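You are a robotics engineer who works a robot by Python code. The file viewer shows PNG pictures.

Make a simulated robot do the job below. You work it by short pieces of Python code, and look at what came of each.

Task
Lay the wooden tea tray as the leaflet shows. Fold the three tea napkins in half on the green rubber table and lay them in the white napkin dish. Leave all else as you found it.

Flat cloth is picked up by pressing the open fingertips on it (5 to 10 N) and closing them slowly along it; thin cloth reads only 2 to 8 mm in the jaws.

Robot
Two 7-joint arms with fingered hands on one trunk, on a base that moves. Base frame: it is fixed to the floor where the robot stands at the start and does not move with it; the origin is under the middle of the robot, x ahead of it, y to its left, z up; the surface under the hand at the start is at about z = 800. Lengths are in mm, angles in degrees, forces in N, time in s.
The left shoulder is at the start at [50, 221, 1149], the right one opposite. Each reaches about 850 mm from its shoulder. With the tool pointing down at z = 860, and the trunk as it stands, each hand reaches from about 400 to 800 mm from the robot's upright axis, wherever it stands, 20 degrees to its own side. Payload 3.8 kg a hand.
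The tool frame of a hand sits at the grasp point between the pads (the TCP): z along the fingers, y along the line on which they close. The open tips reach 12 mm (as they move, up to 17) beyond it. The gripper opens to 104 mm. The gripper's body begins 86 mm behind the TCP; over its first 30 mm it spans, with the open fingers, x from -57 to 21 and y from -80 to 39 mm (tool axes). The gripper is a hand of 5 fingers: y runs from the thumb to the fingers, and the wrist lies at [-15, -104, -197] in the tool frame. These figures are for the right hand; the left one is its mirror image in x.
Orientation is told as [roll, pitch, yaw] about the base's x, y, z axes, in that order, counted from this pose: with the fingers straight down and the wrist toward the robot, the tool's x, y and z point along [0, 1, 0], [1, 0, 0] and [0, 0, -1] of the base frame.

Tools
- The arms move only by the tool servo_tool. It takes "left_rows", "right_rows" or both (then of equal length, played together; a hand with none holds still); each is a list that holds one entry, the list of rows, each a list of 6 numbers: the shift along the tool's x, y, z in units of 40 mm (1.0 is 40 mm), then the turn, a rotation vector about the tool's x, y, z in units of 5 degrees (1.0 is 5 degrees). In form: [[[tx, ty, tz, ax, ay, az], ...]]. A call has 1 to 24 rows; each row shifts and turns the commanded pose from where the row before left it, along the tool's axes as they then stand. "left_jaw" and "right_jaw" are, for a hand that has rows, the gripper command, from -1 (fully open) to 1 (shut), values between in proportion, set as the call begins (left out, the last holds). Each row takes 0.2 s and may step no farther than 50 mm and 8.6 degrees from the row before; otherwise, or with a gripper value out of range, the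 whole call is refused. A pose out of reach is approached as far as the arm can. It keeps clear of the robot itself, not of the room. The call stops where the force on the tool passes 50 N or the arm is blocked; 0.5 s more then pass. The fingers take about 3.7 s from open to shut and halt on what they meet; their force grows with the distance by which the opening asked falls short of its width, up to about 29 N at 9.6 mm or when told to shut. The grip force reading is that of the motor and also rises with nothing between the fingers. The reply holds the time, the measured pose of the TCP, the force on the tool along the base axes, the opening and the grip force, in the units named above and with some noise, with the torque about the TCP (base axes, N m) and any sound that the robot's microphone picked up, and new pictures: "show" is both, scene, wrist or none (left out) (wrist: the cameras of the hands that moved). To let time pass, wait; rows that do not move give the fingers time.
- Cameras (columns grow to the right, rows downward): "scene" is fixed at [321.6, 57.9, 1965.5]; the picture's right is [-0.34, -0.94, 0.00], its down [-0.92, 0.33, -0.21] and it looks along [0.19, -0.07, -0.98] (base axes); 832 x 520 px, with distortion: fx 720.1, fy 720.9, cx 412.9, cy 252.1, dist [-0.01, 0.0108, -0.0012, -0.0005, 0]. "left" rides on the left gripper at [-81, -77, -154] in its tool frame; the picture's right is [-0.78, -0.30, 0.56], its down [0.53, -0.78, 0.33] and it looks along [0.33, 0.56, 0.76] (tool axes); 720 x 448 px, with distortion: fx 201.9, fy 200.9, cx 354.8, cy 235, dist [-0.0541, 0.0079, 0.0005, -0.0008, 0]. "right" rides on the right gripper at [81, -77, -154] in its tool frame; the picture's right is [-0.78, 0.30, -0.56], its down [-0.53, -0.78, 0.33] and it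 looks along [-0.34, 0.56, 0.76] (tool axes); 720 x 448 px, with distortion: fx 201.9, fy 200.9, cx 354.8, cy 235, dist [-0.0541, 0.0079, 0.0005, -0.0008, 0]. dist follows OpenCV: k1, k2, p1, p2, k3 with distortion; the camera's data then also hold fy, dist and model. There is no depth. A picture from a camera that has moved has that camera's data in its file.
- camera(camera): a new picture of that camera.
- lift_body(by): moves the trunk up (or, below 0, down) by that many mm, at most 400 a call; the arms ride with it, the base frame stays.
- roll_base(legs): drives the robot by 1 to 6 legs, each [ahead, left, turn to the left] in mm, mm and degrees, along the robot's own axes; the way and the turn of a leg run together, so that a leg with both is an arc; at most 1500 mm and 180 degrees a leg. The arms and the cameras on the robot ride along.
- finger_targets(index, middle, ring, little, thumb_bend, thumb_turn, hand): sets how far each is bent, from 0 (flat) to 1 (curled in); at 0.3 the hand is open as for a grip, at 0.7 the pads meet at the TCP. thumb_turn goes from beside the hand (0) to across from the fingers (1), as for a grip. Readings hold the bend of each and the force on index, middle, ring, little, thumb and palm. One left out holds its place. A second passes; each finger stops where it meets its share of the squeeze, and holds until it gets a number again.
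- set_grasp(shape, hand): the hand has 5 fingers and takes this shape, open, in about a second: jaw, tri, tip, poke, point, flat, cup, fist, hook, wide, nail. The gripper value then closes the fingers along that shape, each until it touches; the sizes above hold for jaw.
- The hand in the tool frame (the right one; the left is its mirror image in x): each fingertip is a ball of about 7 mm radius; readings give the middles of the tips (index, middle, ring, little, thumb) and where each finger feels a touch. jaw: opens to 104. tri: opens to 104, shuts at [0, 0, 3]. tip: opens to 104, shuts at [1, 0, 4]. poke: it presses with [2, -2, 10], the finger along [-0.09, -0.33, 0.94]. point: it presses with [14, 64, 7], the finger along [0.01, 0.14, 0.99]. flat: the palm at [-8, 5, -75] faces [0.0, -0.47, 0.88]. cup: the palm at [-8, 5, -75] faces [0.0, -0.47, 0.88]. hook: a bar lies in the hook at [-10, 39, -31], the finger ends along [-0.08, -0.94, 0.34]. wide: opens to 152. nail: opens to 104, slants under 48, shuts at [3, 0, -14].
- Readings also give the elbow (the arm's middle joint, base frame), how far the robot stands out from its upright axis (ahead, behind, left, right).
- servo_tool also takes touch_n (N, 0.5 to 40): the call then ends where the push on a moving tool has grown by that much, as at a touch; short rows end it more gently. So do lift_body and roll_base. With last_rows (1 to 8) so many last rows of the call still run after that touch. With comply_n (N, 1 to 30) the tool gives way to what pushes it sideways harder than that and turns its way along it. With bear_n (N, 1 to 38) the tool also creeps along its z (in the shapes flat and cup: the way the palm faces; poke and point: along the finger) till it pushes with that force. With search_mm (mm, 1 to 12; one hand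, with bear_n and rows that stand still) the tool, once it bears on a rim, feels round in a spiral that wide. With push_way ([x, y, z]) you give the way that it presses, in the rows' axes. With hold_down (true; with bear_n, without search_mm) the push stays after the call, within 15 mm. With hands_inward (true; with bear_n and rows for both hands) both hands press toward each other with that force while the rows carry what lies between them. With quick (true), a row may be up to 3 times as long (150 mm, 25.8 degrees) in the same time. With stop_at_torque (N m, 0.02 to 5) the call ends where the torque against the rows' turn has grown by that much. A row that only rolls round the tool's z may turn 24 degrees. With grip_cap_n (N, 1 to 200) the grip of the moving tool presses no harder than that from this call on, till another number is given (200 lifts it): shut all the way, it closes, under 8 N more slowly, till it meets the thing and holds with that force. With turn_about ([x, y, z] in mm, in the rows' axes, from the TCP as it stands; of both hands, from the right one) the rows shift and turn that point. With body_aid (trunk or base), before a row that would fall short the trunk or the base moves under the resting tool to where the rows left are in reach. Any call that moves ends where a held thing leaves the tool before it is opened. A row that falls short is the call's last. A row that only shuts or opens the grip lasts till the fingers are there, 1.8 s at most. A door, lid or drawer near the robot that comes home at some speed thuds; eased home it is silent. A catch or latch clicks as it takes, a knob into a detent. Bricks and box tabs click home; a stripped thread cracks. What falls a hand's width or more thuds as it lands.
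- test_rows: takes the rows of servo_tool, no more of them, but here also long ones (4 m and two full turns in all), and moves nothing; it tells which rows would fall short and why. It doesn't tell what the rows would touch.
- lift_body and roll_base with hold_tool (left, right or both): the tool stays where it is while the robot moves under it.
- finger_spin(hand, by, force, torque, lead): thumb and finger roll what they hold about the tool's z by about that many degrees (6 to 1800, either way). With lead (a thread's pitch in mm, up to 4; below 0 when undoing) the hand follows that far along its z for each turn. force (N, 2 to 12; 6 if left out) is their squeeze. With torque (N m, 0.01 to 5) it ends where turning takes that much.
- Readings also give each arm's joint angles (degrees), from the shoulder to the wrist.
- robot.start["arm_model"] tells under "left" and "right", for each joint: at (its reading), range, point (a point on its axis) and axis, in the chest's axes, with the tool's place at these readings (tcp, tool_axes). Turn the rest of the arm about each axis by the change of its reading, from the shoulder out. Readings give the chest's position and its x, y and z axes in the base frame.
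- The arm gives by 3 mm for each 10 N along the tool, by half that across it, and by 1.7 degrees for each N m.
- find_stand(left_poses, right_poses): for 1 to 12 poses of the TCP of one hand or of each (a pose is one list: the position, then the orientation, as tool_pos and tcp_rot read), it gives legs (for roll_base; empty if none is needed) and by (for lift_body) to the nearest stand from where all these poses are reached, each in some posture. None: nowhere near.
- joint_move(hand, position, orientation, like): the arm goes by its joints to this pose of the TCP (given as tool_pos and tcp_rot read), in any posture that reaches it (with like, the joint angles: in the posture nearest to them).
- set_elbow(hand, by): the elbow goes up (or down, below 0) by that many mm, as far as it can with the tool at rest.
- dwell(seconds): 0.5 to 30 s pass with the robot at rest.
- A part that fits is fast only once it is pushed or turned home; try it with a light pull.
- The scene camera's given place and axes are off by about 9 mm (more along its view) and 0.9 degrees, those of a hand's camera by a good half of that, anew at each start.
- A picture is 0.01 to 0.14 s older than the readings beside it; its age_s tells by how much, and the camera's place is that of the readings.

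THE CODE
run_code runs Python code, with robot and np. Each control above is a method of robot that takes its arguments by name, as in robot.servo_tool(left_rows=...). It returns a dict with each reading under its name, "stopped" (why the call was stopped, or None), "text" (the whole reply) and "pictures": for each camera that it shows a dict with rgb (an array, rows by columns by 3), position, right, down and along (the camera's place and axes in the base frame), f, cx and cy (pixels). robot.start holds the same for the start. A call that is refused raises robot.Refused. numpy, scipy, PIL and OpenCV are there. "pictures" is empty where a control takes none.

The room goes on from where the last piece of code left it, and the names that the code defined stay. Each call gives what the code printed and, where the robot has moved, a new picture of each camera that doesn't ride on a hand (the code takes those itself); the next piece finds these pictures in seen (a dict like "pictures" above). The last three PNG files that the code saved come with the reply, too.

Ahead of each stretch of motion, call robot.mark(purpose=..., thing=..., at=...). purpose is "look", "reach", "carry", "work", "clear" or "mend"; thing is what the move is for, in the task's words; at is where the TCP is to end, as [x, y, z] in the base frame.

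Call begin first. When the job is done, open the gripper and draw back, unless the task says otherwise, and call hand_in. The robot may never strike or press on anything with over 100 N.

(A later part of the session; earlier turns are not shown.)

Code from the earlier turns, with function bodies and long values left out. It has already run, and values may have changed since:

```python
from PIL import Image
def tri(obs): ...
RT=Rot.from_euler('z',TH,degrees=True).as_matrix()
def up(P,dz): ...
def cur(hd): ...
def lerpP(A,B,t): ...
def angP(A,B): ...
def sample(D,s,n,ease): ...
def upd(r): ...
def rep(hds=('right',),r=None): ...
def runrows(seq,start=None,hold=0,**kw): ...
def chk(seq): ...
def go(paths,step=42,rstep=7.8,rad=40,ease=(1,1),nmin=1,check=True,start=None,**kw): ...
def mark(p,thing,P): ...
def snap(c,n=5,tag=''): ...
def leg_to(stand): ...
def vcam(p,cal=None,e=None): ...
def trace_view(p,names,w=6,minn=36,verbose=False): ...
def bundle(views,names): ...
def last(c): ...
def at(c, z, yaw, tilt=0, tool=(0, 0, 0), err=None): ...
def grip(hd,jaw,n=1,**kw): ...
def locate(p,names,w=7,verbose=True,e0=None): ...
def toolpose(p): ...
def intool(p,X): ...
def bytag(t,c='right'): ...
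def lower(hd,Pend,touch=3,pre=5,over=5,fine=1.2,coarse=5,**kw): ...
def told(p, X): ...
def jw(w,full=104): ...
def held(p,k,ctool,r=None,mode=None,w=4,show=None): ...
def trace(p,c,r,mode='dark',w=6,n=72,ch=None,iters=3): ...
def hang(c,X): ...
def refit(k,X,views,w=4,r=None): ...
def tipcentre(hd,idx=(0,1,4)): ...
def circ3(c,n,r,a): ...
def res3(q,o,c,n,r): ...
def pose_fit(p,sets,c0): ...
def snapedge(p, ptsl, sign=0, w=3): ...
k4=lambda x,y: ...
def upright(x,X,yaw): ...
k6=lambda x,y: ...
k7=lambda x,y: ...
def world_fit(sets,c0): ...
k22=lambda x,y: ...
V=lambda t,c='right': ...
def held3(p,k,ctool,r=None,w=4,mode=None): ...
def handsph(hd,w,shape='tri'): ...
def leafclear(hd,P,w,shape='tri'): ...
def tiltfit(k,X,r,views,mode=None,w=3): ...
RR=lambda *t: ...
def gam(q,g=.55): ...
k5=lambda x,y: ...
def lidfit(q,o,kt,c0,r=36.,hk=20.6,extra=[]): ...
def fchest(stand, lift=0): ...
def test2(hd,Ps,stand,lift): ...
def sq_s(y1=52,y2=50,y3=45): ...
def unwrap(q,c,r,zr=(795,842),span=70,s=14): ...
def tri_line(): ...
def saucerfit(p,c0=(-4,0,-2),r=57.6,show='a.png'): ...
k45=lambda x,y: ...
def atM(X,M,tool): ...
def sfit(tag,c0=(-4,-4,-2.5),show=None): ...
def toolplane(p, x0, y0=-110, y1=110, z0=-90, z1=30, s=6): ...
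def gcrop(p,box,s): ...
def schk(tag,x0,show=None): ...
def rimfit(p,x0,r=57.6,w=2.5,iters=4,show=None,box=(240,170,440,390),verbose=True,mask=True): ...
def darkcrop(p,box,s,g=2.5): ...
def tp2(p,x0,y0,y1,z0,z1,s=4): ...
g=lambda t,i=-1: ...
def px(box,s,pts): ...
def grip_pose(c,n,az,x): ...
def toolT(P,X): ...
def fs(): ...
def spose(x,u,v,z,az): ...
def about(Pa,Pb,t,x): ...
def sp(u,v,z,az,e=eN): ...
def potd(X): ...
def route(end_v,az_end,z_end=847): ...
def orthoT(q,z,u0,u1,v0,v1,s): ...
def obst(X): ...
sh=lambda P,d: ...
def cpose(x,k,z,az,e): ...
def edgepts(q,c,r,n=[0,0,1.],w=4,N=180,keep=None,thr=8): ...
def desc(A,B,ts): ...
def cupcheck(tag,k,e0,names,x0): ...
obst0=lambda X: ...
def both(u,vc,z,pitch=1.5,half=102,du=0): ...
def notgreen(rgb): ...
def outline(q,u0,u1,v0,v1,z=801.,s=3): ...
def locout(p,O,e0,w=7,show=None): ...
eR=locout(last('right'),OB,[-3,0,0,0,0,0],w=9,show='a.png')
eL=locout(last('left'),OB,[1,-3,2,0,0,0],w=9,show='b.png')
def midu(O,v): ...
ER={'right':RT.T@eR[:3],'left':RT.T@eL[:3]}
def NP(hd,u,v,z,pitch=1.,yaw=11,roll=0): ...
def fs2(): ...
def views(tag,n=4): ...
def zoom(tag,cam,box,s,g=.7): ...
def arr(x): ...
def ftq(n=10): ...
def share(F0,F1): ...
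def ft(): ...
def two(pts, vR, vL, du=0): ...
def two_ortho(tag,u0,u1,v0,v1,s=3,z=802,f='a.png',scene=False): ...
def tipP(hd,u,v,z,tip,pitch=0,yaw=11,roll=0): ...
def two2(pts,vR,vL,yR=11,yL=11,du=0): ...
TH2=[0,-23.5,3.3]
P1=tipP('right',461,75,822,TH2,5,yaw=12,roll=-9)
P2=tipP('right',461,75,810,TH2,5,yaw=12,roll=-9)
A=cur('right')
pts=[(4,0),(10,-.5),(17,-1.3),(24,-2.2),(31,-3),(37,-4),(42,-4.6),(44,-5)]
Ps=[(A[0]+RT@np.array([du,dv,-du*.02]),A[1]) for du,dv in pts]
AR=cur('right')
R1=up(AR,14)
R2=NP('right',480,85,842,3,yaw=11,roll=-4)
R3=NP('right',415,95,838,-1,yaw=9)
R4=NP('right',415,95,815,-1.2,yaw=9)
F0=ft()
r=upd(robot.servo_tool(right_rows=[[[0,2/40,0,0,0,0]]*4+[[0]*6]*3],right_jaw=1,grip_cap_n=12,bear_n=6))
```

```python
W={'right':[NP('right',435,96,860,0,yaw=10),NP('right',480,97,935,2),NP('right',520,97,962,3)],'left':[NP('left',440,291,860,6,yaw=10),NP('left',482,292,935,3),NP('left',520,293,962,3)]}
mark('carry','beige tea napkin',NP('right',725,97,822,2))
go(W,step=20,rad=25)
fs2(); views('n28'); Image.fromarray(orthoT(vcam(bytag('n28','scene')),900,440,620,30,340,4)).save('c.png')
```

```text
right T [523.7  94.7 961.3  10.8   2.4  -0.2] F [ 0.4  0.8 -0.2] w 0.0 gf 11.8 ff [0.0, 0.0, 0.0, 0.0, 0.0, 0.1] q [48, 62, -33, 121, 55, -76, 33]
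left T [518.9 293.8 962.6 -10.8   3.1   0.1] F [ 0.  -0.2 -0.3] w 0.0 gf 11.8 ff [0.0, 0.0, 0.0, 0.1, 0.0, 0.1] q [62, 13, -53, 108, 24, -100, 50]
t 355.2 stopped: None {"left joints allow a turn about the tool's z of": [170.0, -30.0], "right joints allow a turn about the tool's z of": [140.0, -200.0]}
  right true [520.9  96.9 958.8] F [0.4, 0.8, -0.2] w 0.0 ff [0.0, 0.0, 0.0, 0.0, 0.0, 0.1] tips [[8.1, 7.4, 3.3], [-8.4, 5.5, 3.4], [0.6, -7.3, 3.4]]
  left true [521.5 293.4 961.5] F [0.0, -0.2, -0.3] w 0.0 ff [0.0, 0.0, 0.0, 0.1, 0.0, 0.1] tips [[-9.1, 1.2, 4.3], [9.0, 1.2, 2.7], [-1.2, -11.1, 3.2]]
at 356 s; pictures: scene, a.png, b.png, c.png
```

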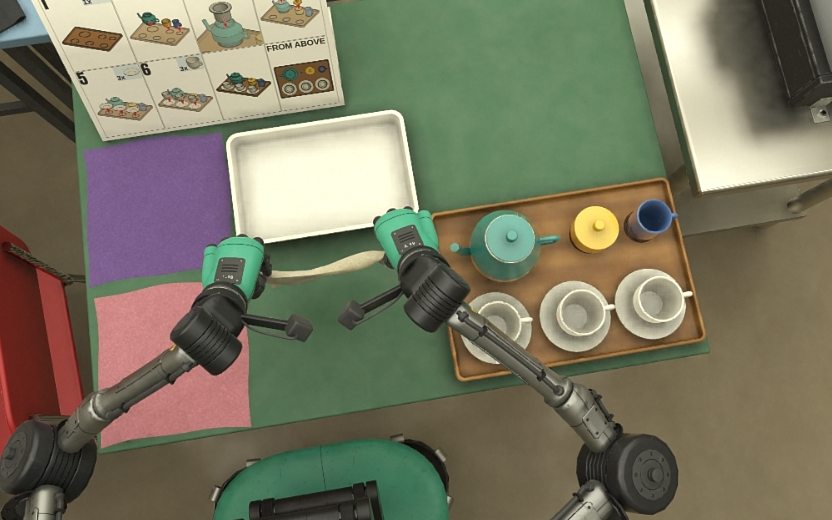

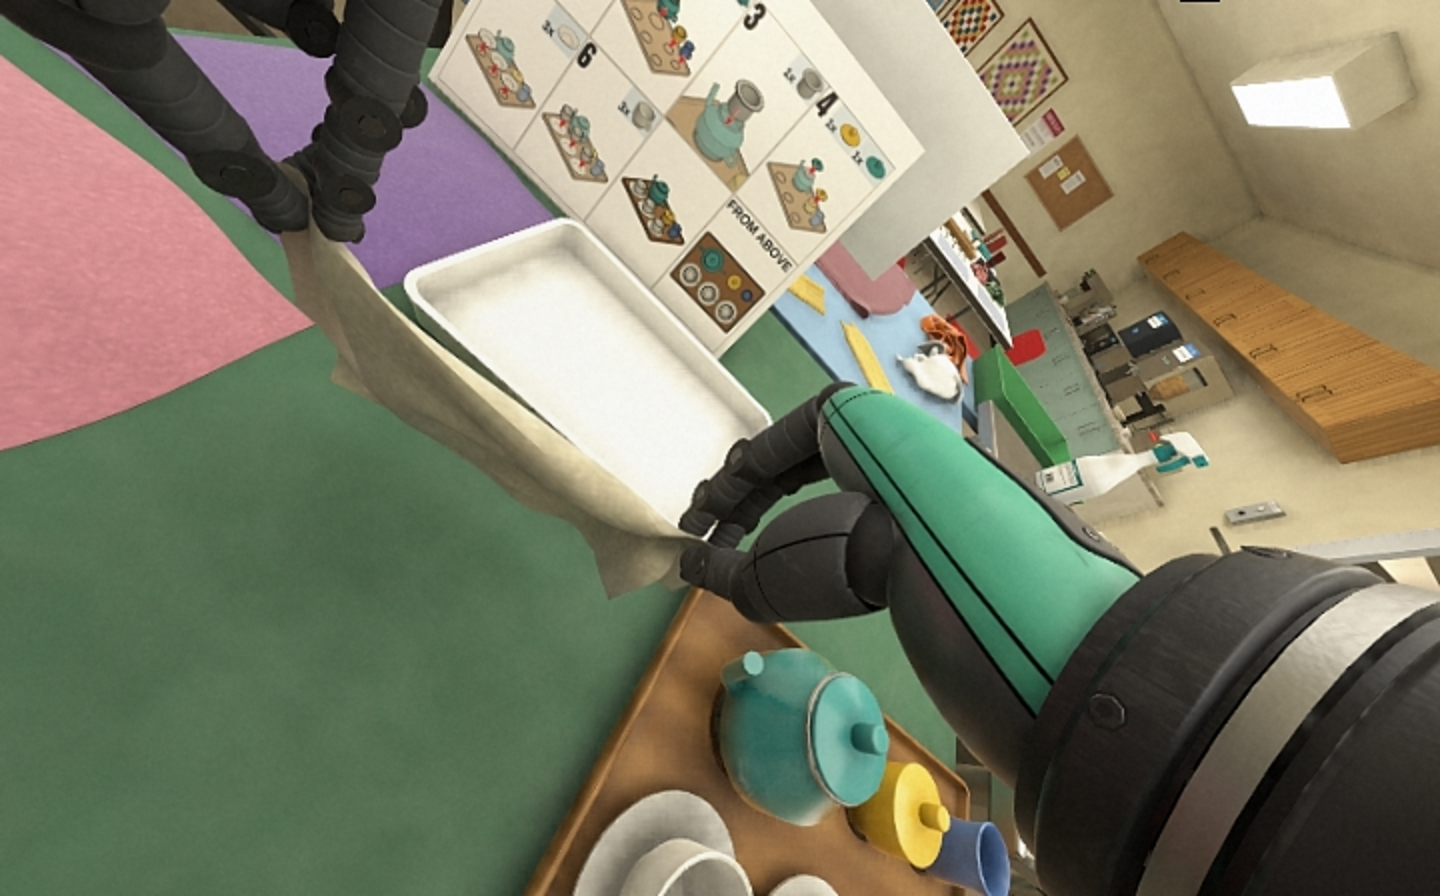

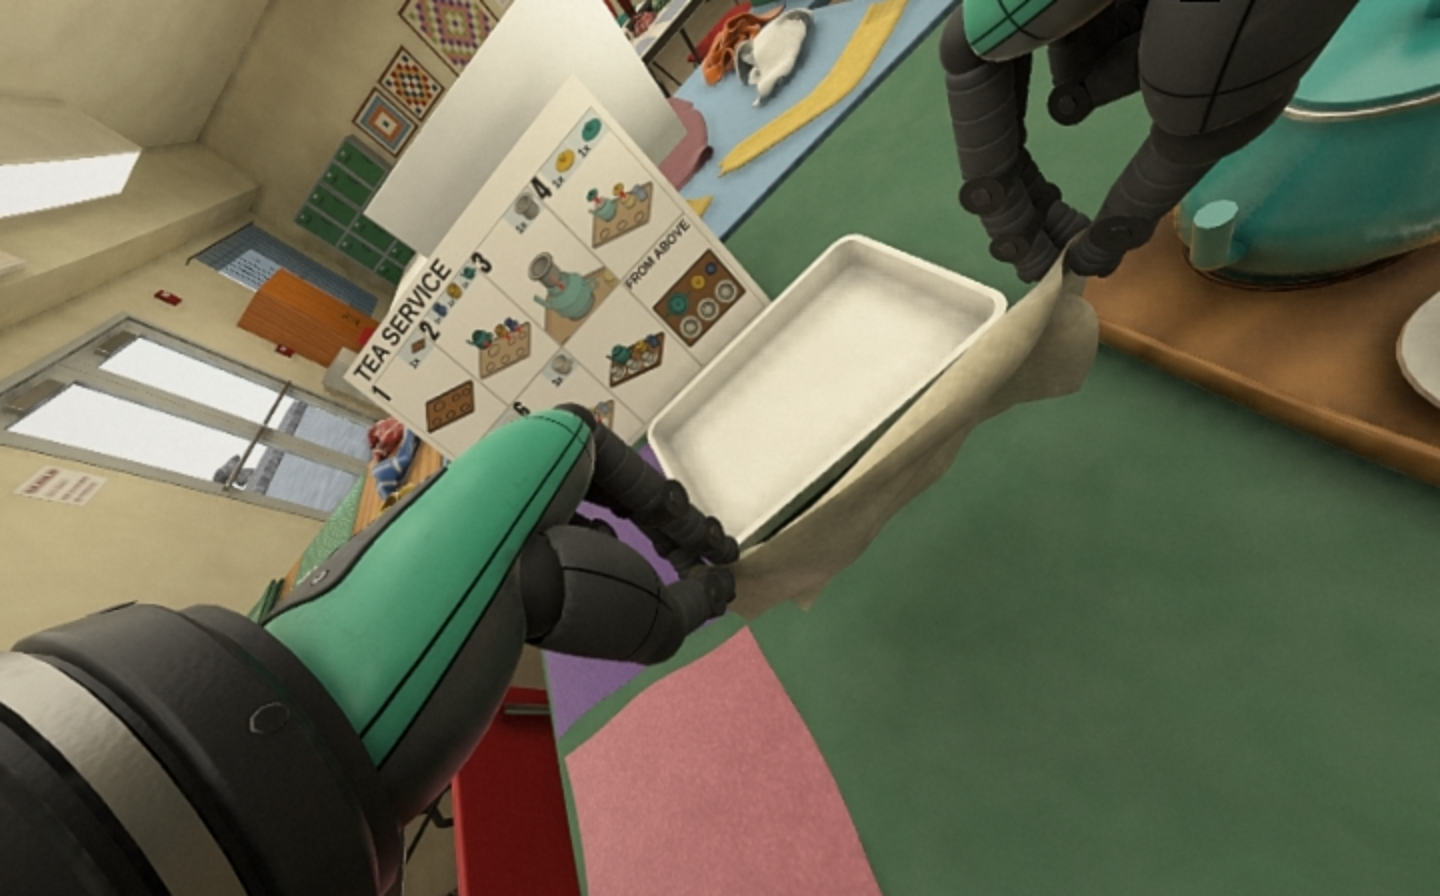

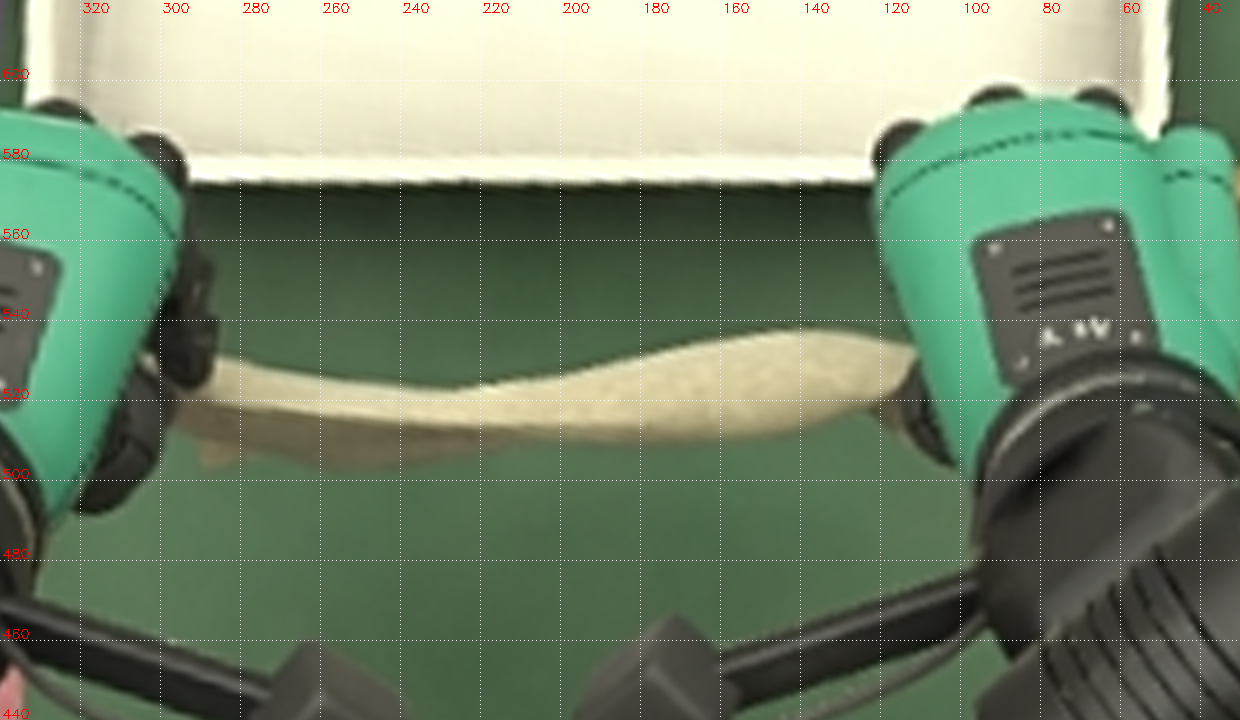

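```python
a=zoom('n28','right',(120,80,380,320),3.6,.6); b=zoom('n28','left',(330,100,590,340),3.6,.6)
Image.fromarray(np.hstack([a,b])).save('a.png')
qr=vcam(bytag('n28','right'),None,eR); ql=vcam(bytag('n28','left'),None,eL)
for a,b in [((330,378),(807,612)),((610,599),(1080,392)),((297,303),(745,619))]:
    X,res=tri([(qr,np.array(a)/2-.25),(ql,np.array(b)/2-.25)]); print(RT.T@X,res)
```

```text
[511.2 296.1 847.2] [array([ 0.4, -0.3]), array([0.3, 0.3])]
[509.9  94.8 858.7] [array([ 0.1, -0.1]), array([0.2, 0.1])]
[524.2 328.5 867.5] [array([ 1.1, -0.8]), array([0.6, 0.9])]
at 356 s; pictures: a.png
```

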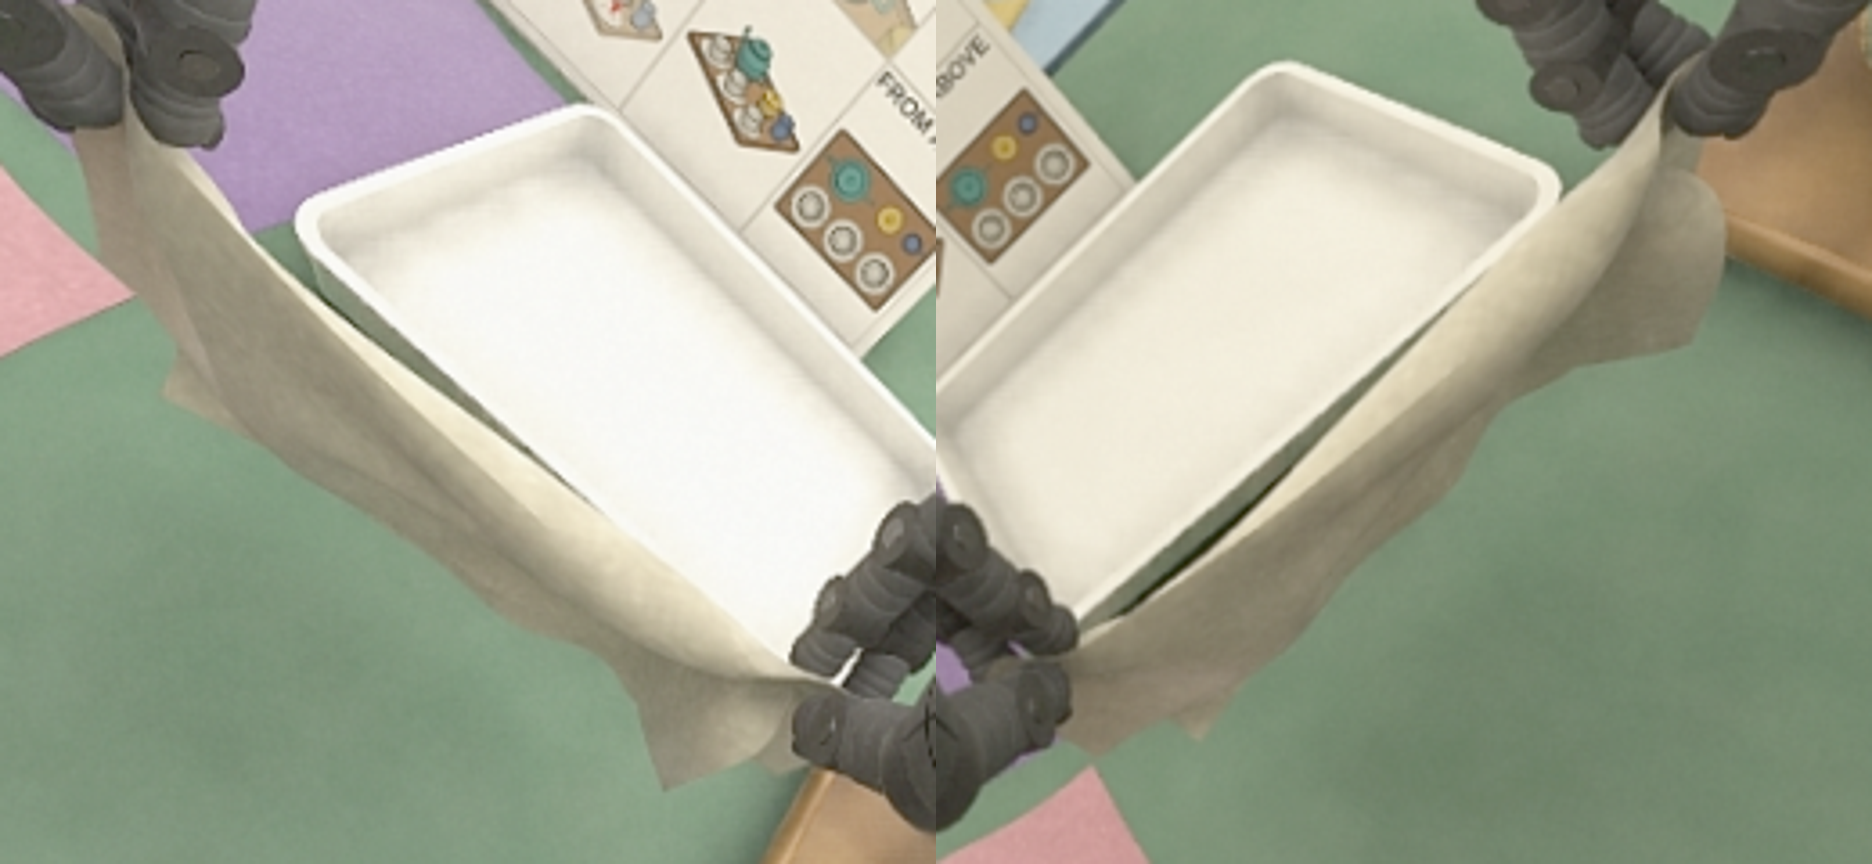

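```python
W=two2([(450,955,0),(419,942,-2),(420,920,-2),(452,896,-1),(492,856,0),(518,827,0),(527,819,0)],112,308)
mark('mend','beige tea napkin',W['right'][-1])
go(W,step=19,rad=18)
# let go, rise and come back over the hem
AR=cur('right'); AL=cur('left')
def rel(A,B,C,D): return [lerpP(A,B,.25),lerpP(A,B,.6),B,lerpP(B,C,.45),C,lerpP(C,D,.3),lerpP(C,D,.65),lerpP(C,D,.9),D]
seq={'right':rel(AR,NP('right',528,112,821,0),NP('right',524,114,838,1),NP('right',458,124,842,5)),'left':rel(AL,NP('left',528,308,821,0),NP('left',524,310,838,1),NP('left',470,322,842,5))}
print(chk(seq)); runrows(seq,right_jaw=jw(30),left_jaw=jw(30))
fs2(); views('n29'); two_ortho('n29',380,580,60,360,f='c.png')
```

```text
right T [529.6 110.6 822.3  10.9   0.2   0.3] F [-0.1  0.9  2. ] w 0.0 gf 11.8 ff [0.0, 0.1, 0.0, 0.0, 0.0, 0.0] q [38, 57, -42, 113, 41, -63, 35]
left T [523.1 308.5 819.6 -10.8  -0.4   0.2] F [0.2 0.  0.4] w 0.0 gf 12.1 ff [0.0, 0.0, 0.1, 0.0, 0.0, 0.0] q [50, 18, -59, 101, 18, -83, 51]
t 359.5 stopped: None {"left joints allow a turn about the tool's z of": [150.0, -60.0], "right joints allow a turn about the tool's z of": [140.0, -190.0]}
every row is in reach
right T [460.2 121.2 843.4  11.1   4.9  -0.3] F [ 0.   0.7 -0.2] w 30.4 gf 0.0 ff [0.1, 0.1, 0.0, 0.1, 0.0, 0.1] q [26, 70, -38, 132, 33, -60, 49]
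left T [466.6 322.7 843.2 -11.1   5.1  -0.5] F [ 0.2 -0.2  0.1] w 29.2 gf 0.1 ff [0.1, 0.0, 0.0, 0.1, 0.0, 0.0] q [45, 26, -61, 119, 11, -87, 57]
t 361.8 stopped: None {"left joints allow a turn about the tool's z of": [230.0, -40.0], "right joints allow a turn about the tool's z of": [60.0, -220.0]}
  right true [457.4 123.4 840.9] F [0.0, 0.7, -0.2] w 30.4 ff [0.1, 0.1, 0.0, 0.1, 0.0, 0.1] tips [[8.7, 21.4, 3.8], [-8.9, 22.0, 4.1], [0.5, -23.0, 3.1]]
  left true [469.2 322.4 842.1] F [0.2, -0.2, 0.1] w 29.2 ff [0.1, 0.0, 0.0, 0.1, 0.0, 0.0] tips [[-7.8, 21.6, 4.6], [9.5, 21.7, 4.4], [0.1, -23.1, 2.7]]
at 362 s; pictures: scene, a.png, b.png, c.png
```

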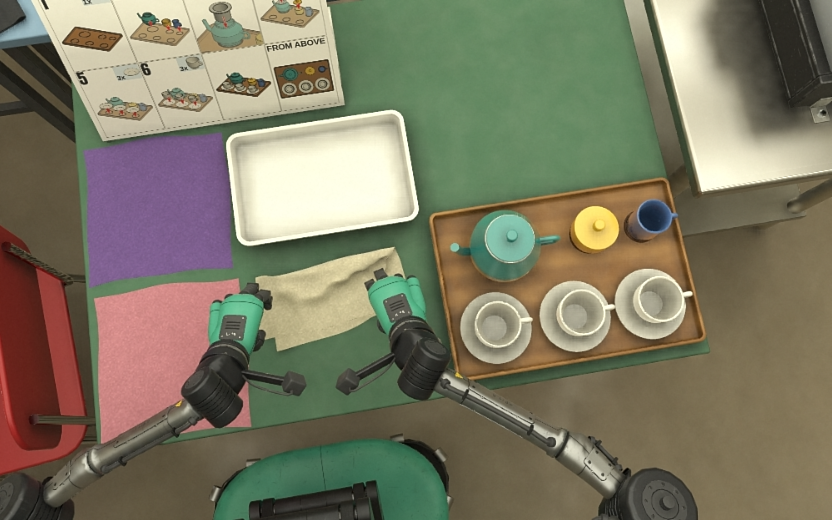

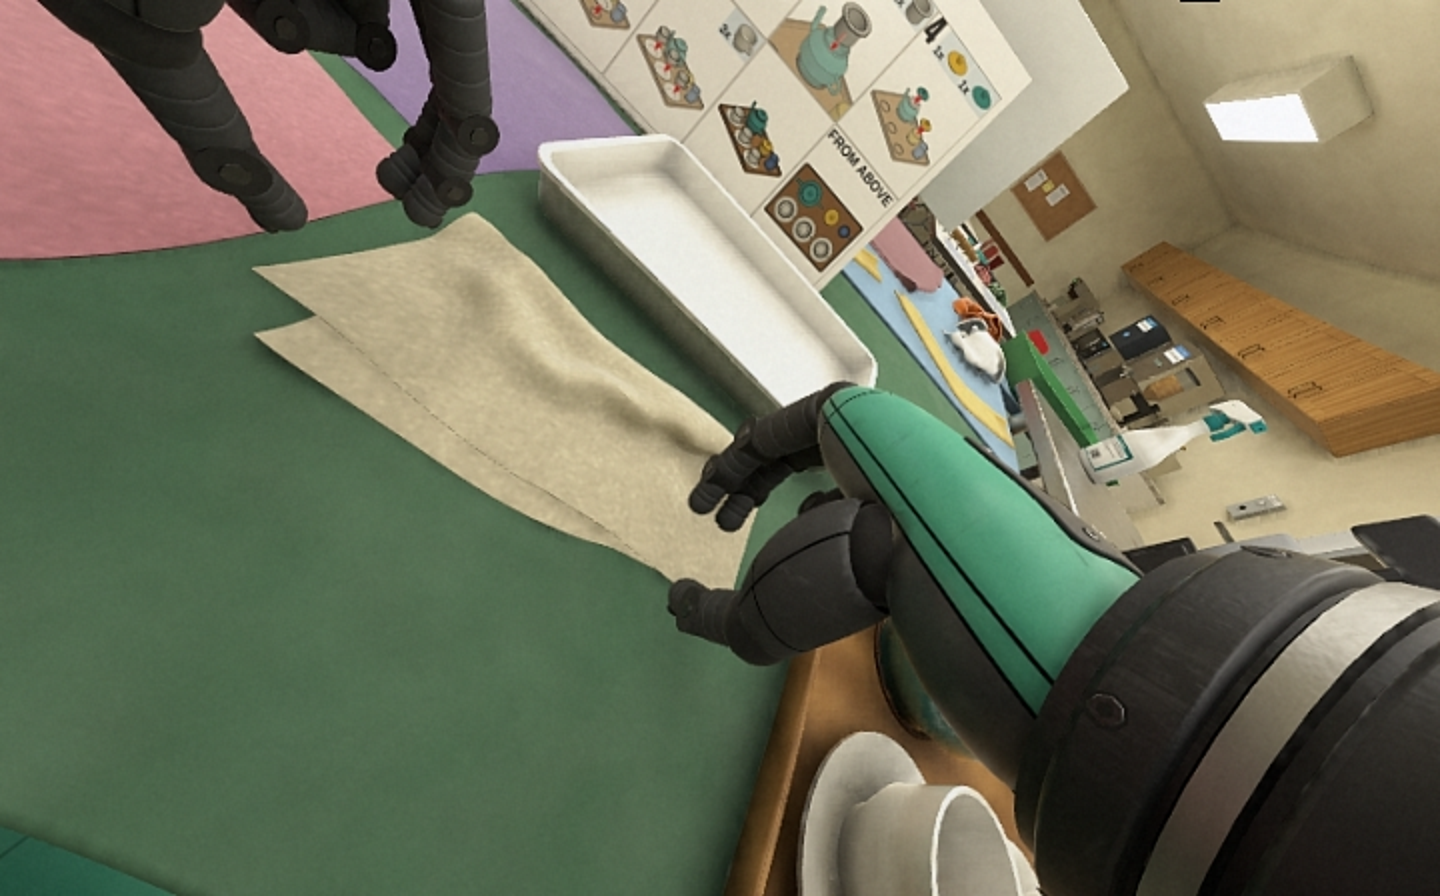

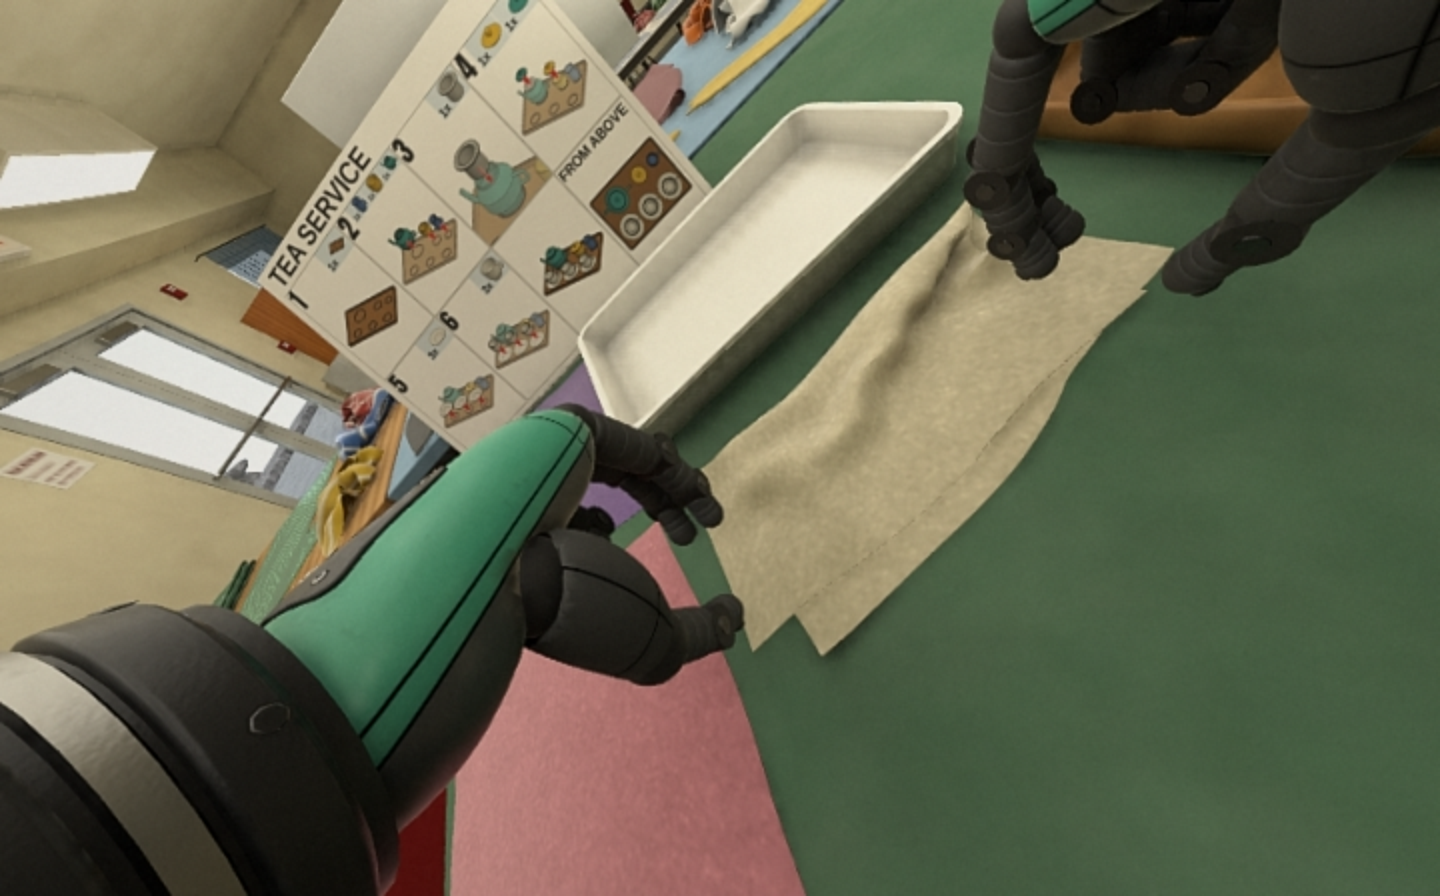

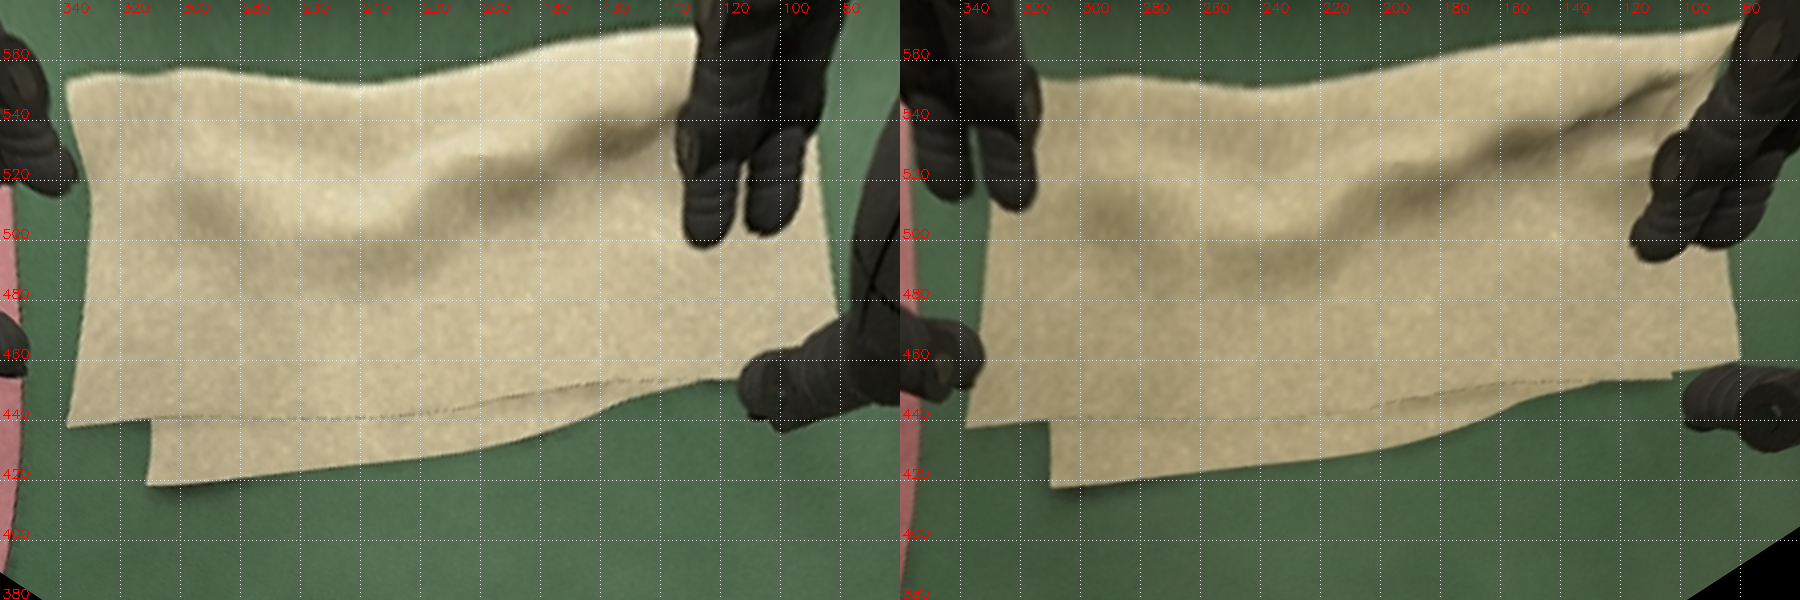

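```python
TH2=[0,-23,3]
PR1=tipP('right',468,118,822,TH2,6); PR2=tipP('right',468,118,810.5,TH2,6)
PL1=tipP('left',452,324,822,TH2,6); PL2=tipP('left',452,324,808.5,TH2,6)
mark('mend','beige tea napkin',PR2)
go({'right':[PR1,PR2],'left':[PL1,PL2]},step=10,rad=3)
Z=[[[0,0,1.5/40,0,0,0],[0]*6,[0]*6]]
r=upd(robot.servo_tool(right_rows=Z,left_rows=Z,bear_n=4)); rep(['right','left'],r)
AR=cur('right'); AL=cur('left')
pl=[(-5,0),(-13,-.5),(-22,-1.5),(-31,-3),(-39,-6),(-43,-11),(-44,-17),(-44,-23),(-44,-28),(-44,-30)]
pr=[(-2,-1),(-5,-2),(-9,-4),(-12,-6),(-15,-9),(-17,-13),(-18,-17),(-19,-22),(-19,-26),(-19,-28)]
seq={'right':[(AR[0]+RT@np.array([a,b,0]),AR[1]) for a,b in pr],'left':[(AL[0]+RT@np.array([a,b,0]),AL[1]) for a,b in pl]}
mark('mend','beige tea napkin',seq['right'][-1])
runrows(seq,bear_n=4)
fs2(); views('n30'); two_ortho('n30',370,580,60,360,f='c.png')
```

```text
right T [493.  119.9 818.1  11.2   6.    0.3] F [0.4 0.5 0.1] w 30.4 gf 0.1 ff [0.0, 0.0, 0.0, 0.1, 0.1, 0.1] q [28, 64, -40, 124, 31, -56, 45]
left T [472.2 319.3 815.6 -11.2   6.    0.1] F [ 0.  -0.2 -0.3] w 29.2 gf 0.1 ff [0.1, 0.1, 0.0, 0.1, 0.1, 0.0] q [43, 26, -63, 116, 8, -83, 57]
t 363.5 stopped: None {"left joints allow a turn about the tool's z of": [230.0, -60.0], "right joints allow a turn about the tool's z of": [70.0, -210.0]}
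right T [493.5 120.3 816.7  11.2   5.9   0.3] F [-0.8  1.   5.2] w 30.9 gf 0.0 ff [0.1, 0.2, 0.1, 0.0, 0.1, 0.0] q [28, 63, -40, 123, 31, -56, 44]
left T [472.1 319.  811.6 -11.2   6.    0. ] F [-0.4  0.1  3.3] w 32.7 gf 0.1 ff [0.1, 0.0, 0.1, 0.0, 0.2, 0.0] q [43, 26, -63, 115, 8, -82, 57]
t 364.7 stopped: None {'left_mean force': [-0.22, 0.43, 3.99], 'right_mean force': [-0.59, 0.49, 4.96], "left joints allow a turn about the tool's z of": [230.0, -60.0], "right joints allow a turn about the tool's z of": [70.0, -210.0]}
right T [474.4  94.8 816.5  11.1   6.1   0.5] F [1.8 3.9 5.5] w 30.7 gf 0.1 ff [0.1, 0.1, 0.0, 0.0, 0.2, 0.0] q [23, 72, -37, 126, 33, -50, 47]
left T [428.9 291.  813.2 -11.3   5.9   0.1] F [0.9 3.7 6.3] w 33.1 gf 0.0 ff [0.0, 0.0, 0.0, 0.0, 1.8, 0.1] q [40, 22, -67, 119, 2, -88, 60]
t 367.2 stopped: None {'left_touch': [None, None, None, None, [-4.0, -31.6, 11.6]], "left joints allow a turn about the tool's z of": [240.0, -50.0], "right joints allow a turn about the tool's z of": [80.0, -210.0]}
  right true [471.7  97.  814. ] F [1.8, 3.9, 5.5] w 30.7 ff [0.1, 0.1, 0.0, 0.0, 0.2, 0.0] tips [[8.7, 21.4, 3.8], [-8.9, 22.0, 4.1], [1.0, -23.6, 2.9]]
  left true [431.5 290.7 812.1] F [0.9, 3.7, 6.3] w 33.1 ff [0.0, 0.0, 0.0, 0.0, 1.8, 0.1] tips [[-7.8, 21.6, 4.6], [9.5, 21.7, 4.4], [-0.5, -28.8, 3.8]]
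at 367 s; pictures: scene, a.png, b.png, c.png
```

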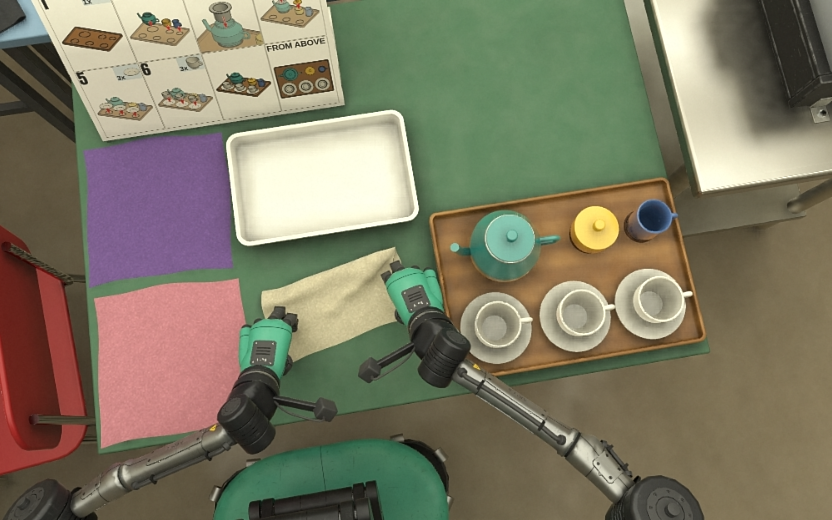

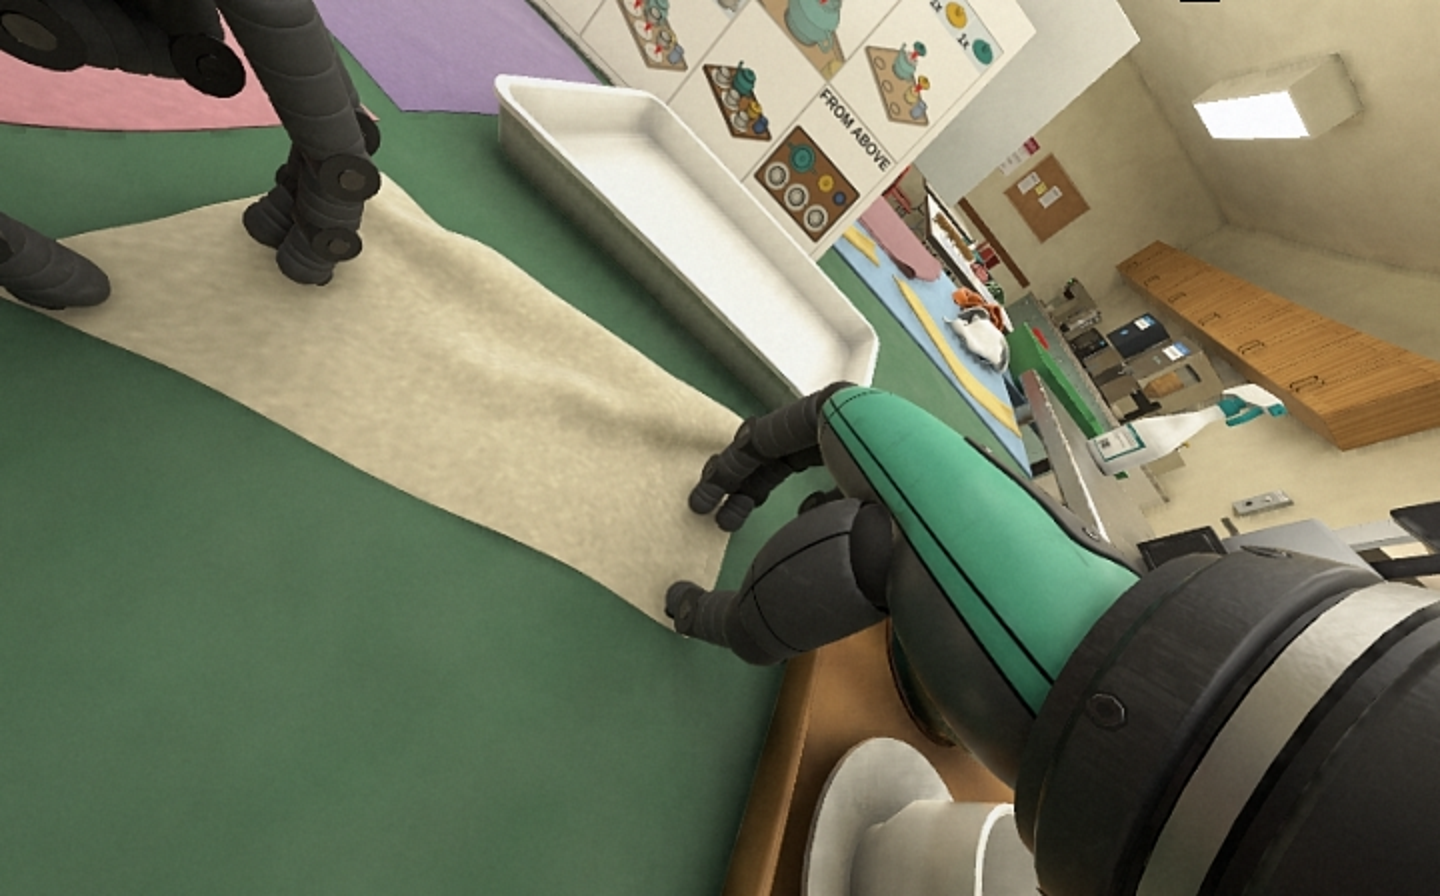

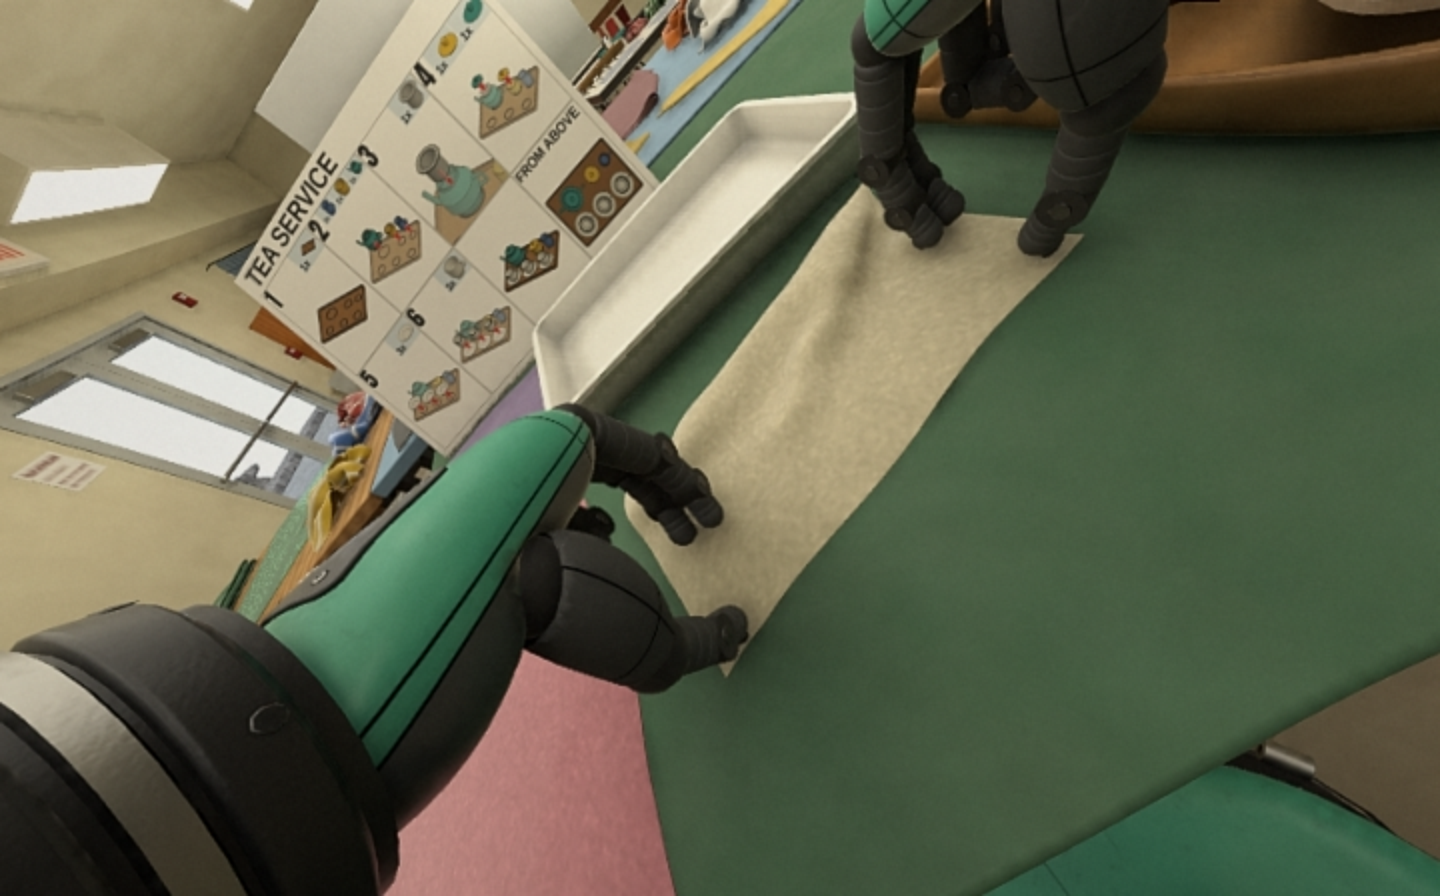

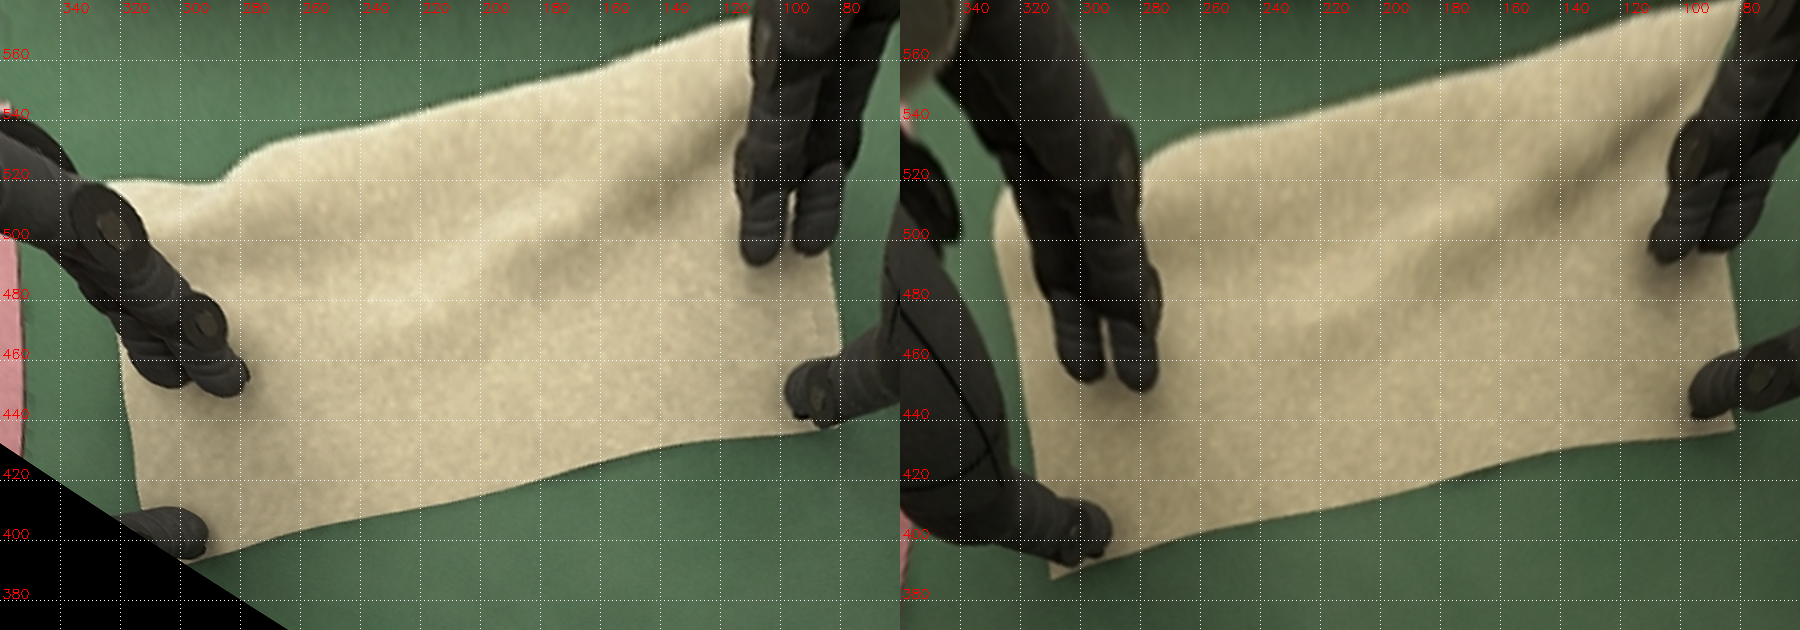

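```python
AR=cur('right'); AL=cur('left')
WR=[up(AR,16),NP('right',510,104,846,3,yaw=15),NP('right',536,108,846,2,yaw=17)]
WL=[up(AL,16),NP('left',470,298,846,3,yaw=4),NP('left',503,300,846,0,yaw=-4)]
mark('reach','beige tea napkin',NP('right',545,108,812,0))
go({'right':WR,'left':WL},step=16,rad=12)
fs2(); views('n31'); two_ortho('n31',370,600,60,360,f='c.png'); Image.fromarray(orthoT(vcam(bytag('n31','scene')),808,370,610,50,350,4)).save('d.png')
```

```text
right T [539.8 103.7 845.8  16.9   2.   -0.3] F [ 0.5  0.5 -0.1] w 29.6 gf 0.0 ff [0.0, 0.1, 0.0, 0.0, 0.1, 0.1] q [39, 59, -40, 112, 48, -60, 26]
left T [500.3 299.2 844.4   4.4   0.2   0. ] F [0.4 0.5 0.4] w 31.2 gf 0.0 ff [0.0, 0.0, 0.1, 0.0, 0.0, 0.1] q [47, 11, -57, 104, 6, -98, 62]
t 369.2 stopped: None {"left joints allow a turn about the tool's z of": [220.0, -30.0], "right joints allow a turn about the tool's z of": [80.0, -190.0]}
  right true [537.  105.9 843.3] F [0.5, 0.5, -0.1] w 29.6 ff [0.0, 0.1, 0.0, 0.0, 0.1, 0.1] tips [[8.7, 21.4, 3.8], [-8.9, 22.0, 4.1], [-0.1, -23.1, 3.0]]
  left true [502.8 298.9 843.3] F [0.4, 0.5, 0.4] w 31.2 ff [0.0, 0.0, 0.1, 0.0, 0.0, 0.1] tips [[-7.8, 21.6, 4.6], [9.5, 21.7, 4.4], [-0.3, -23.0, 2.9]]
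at 369 s; pictures: scene, b.png, c.png, d.png
```

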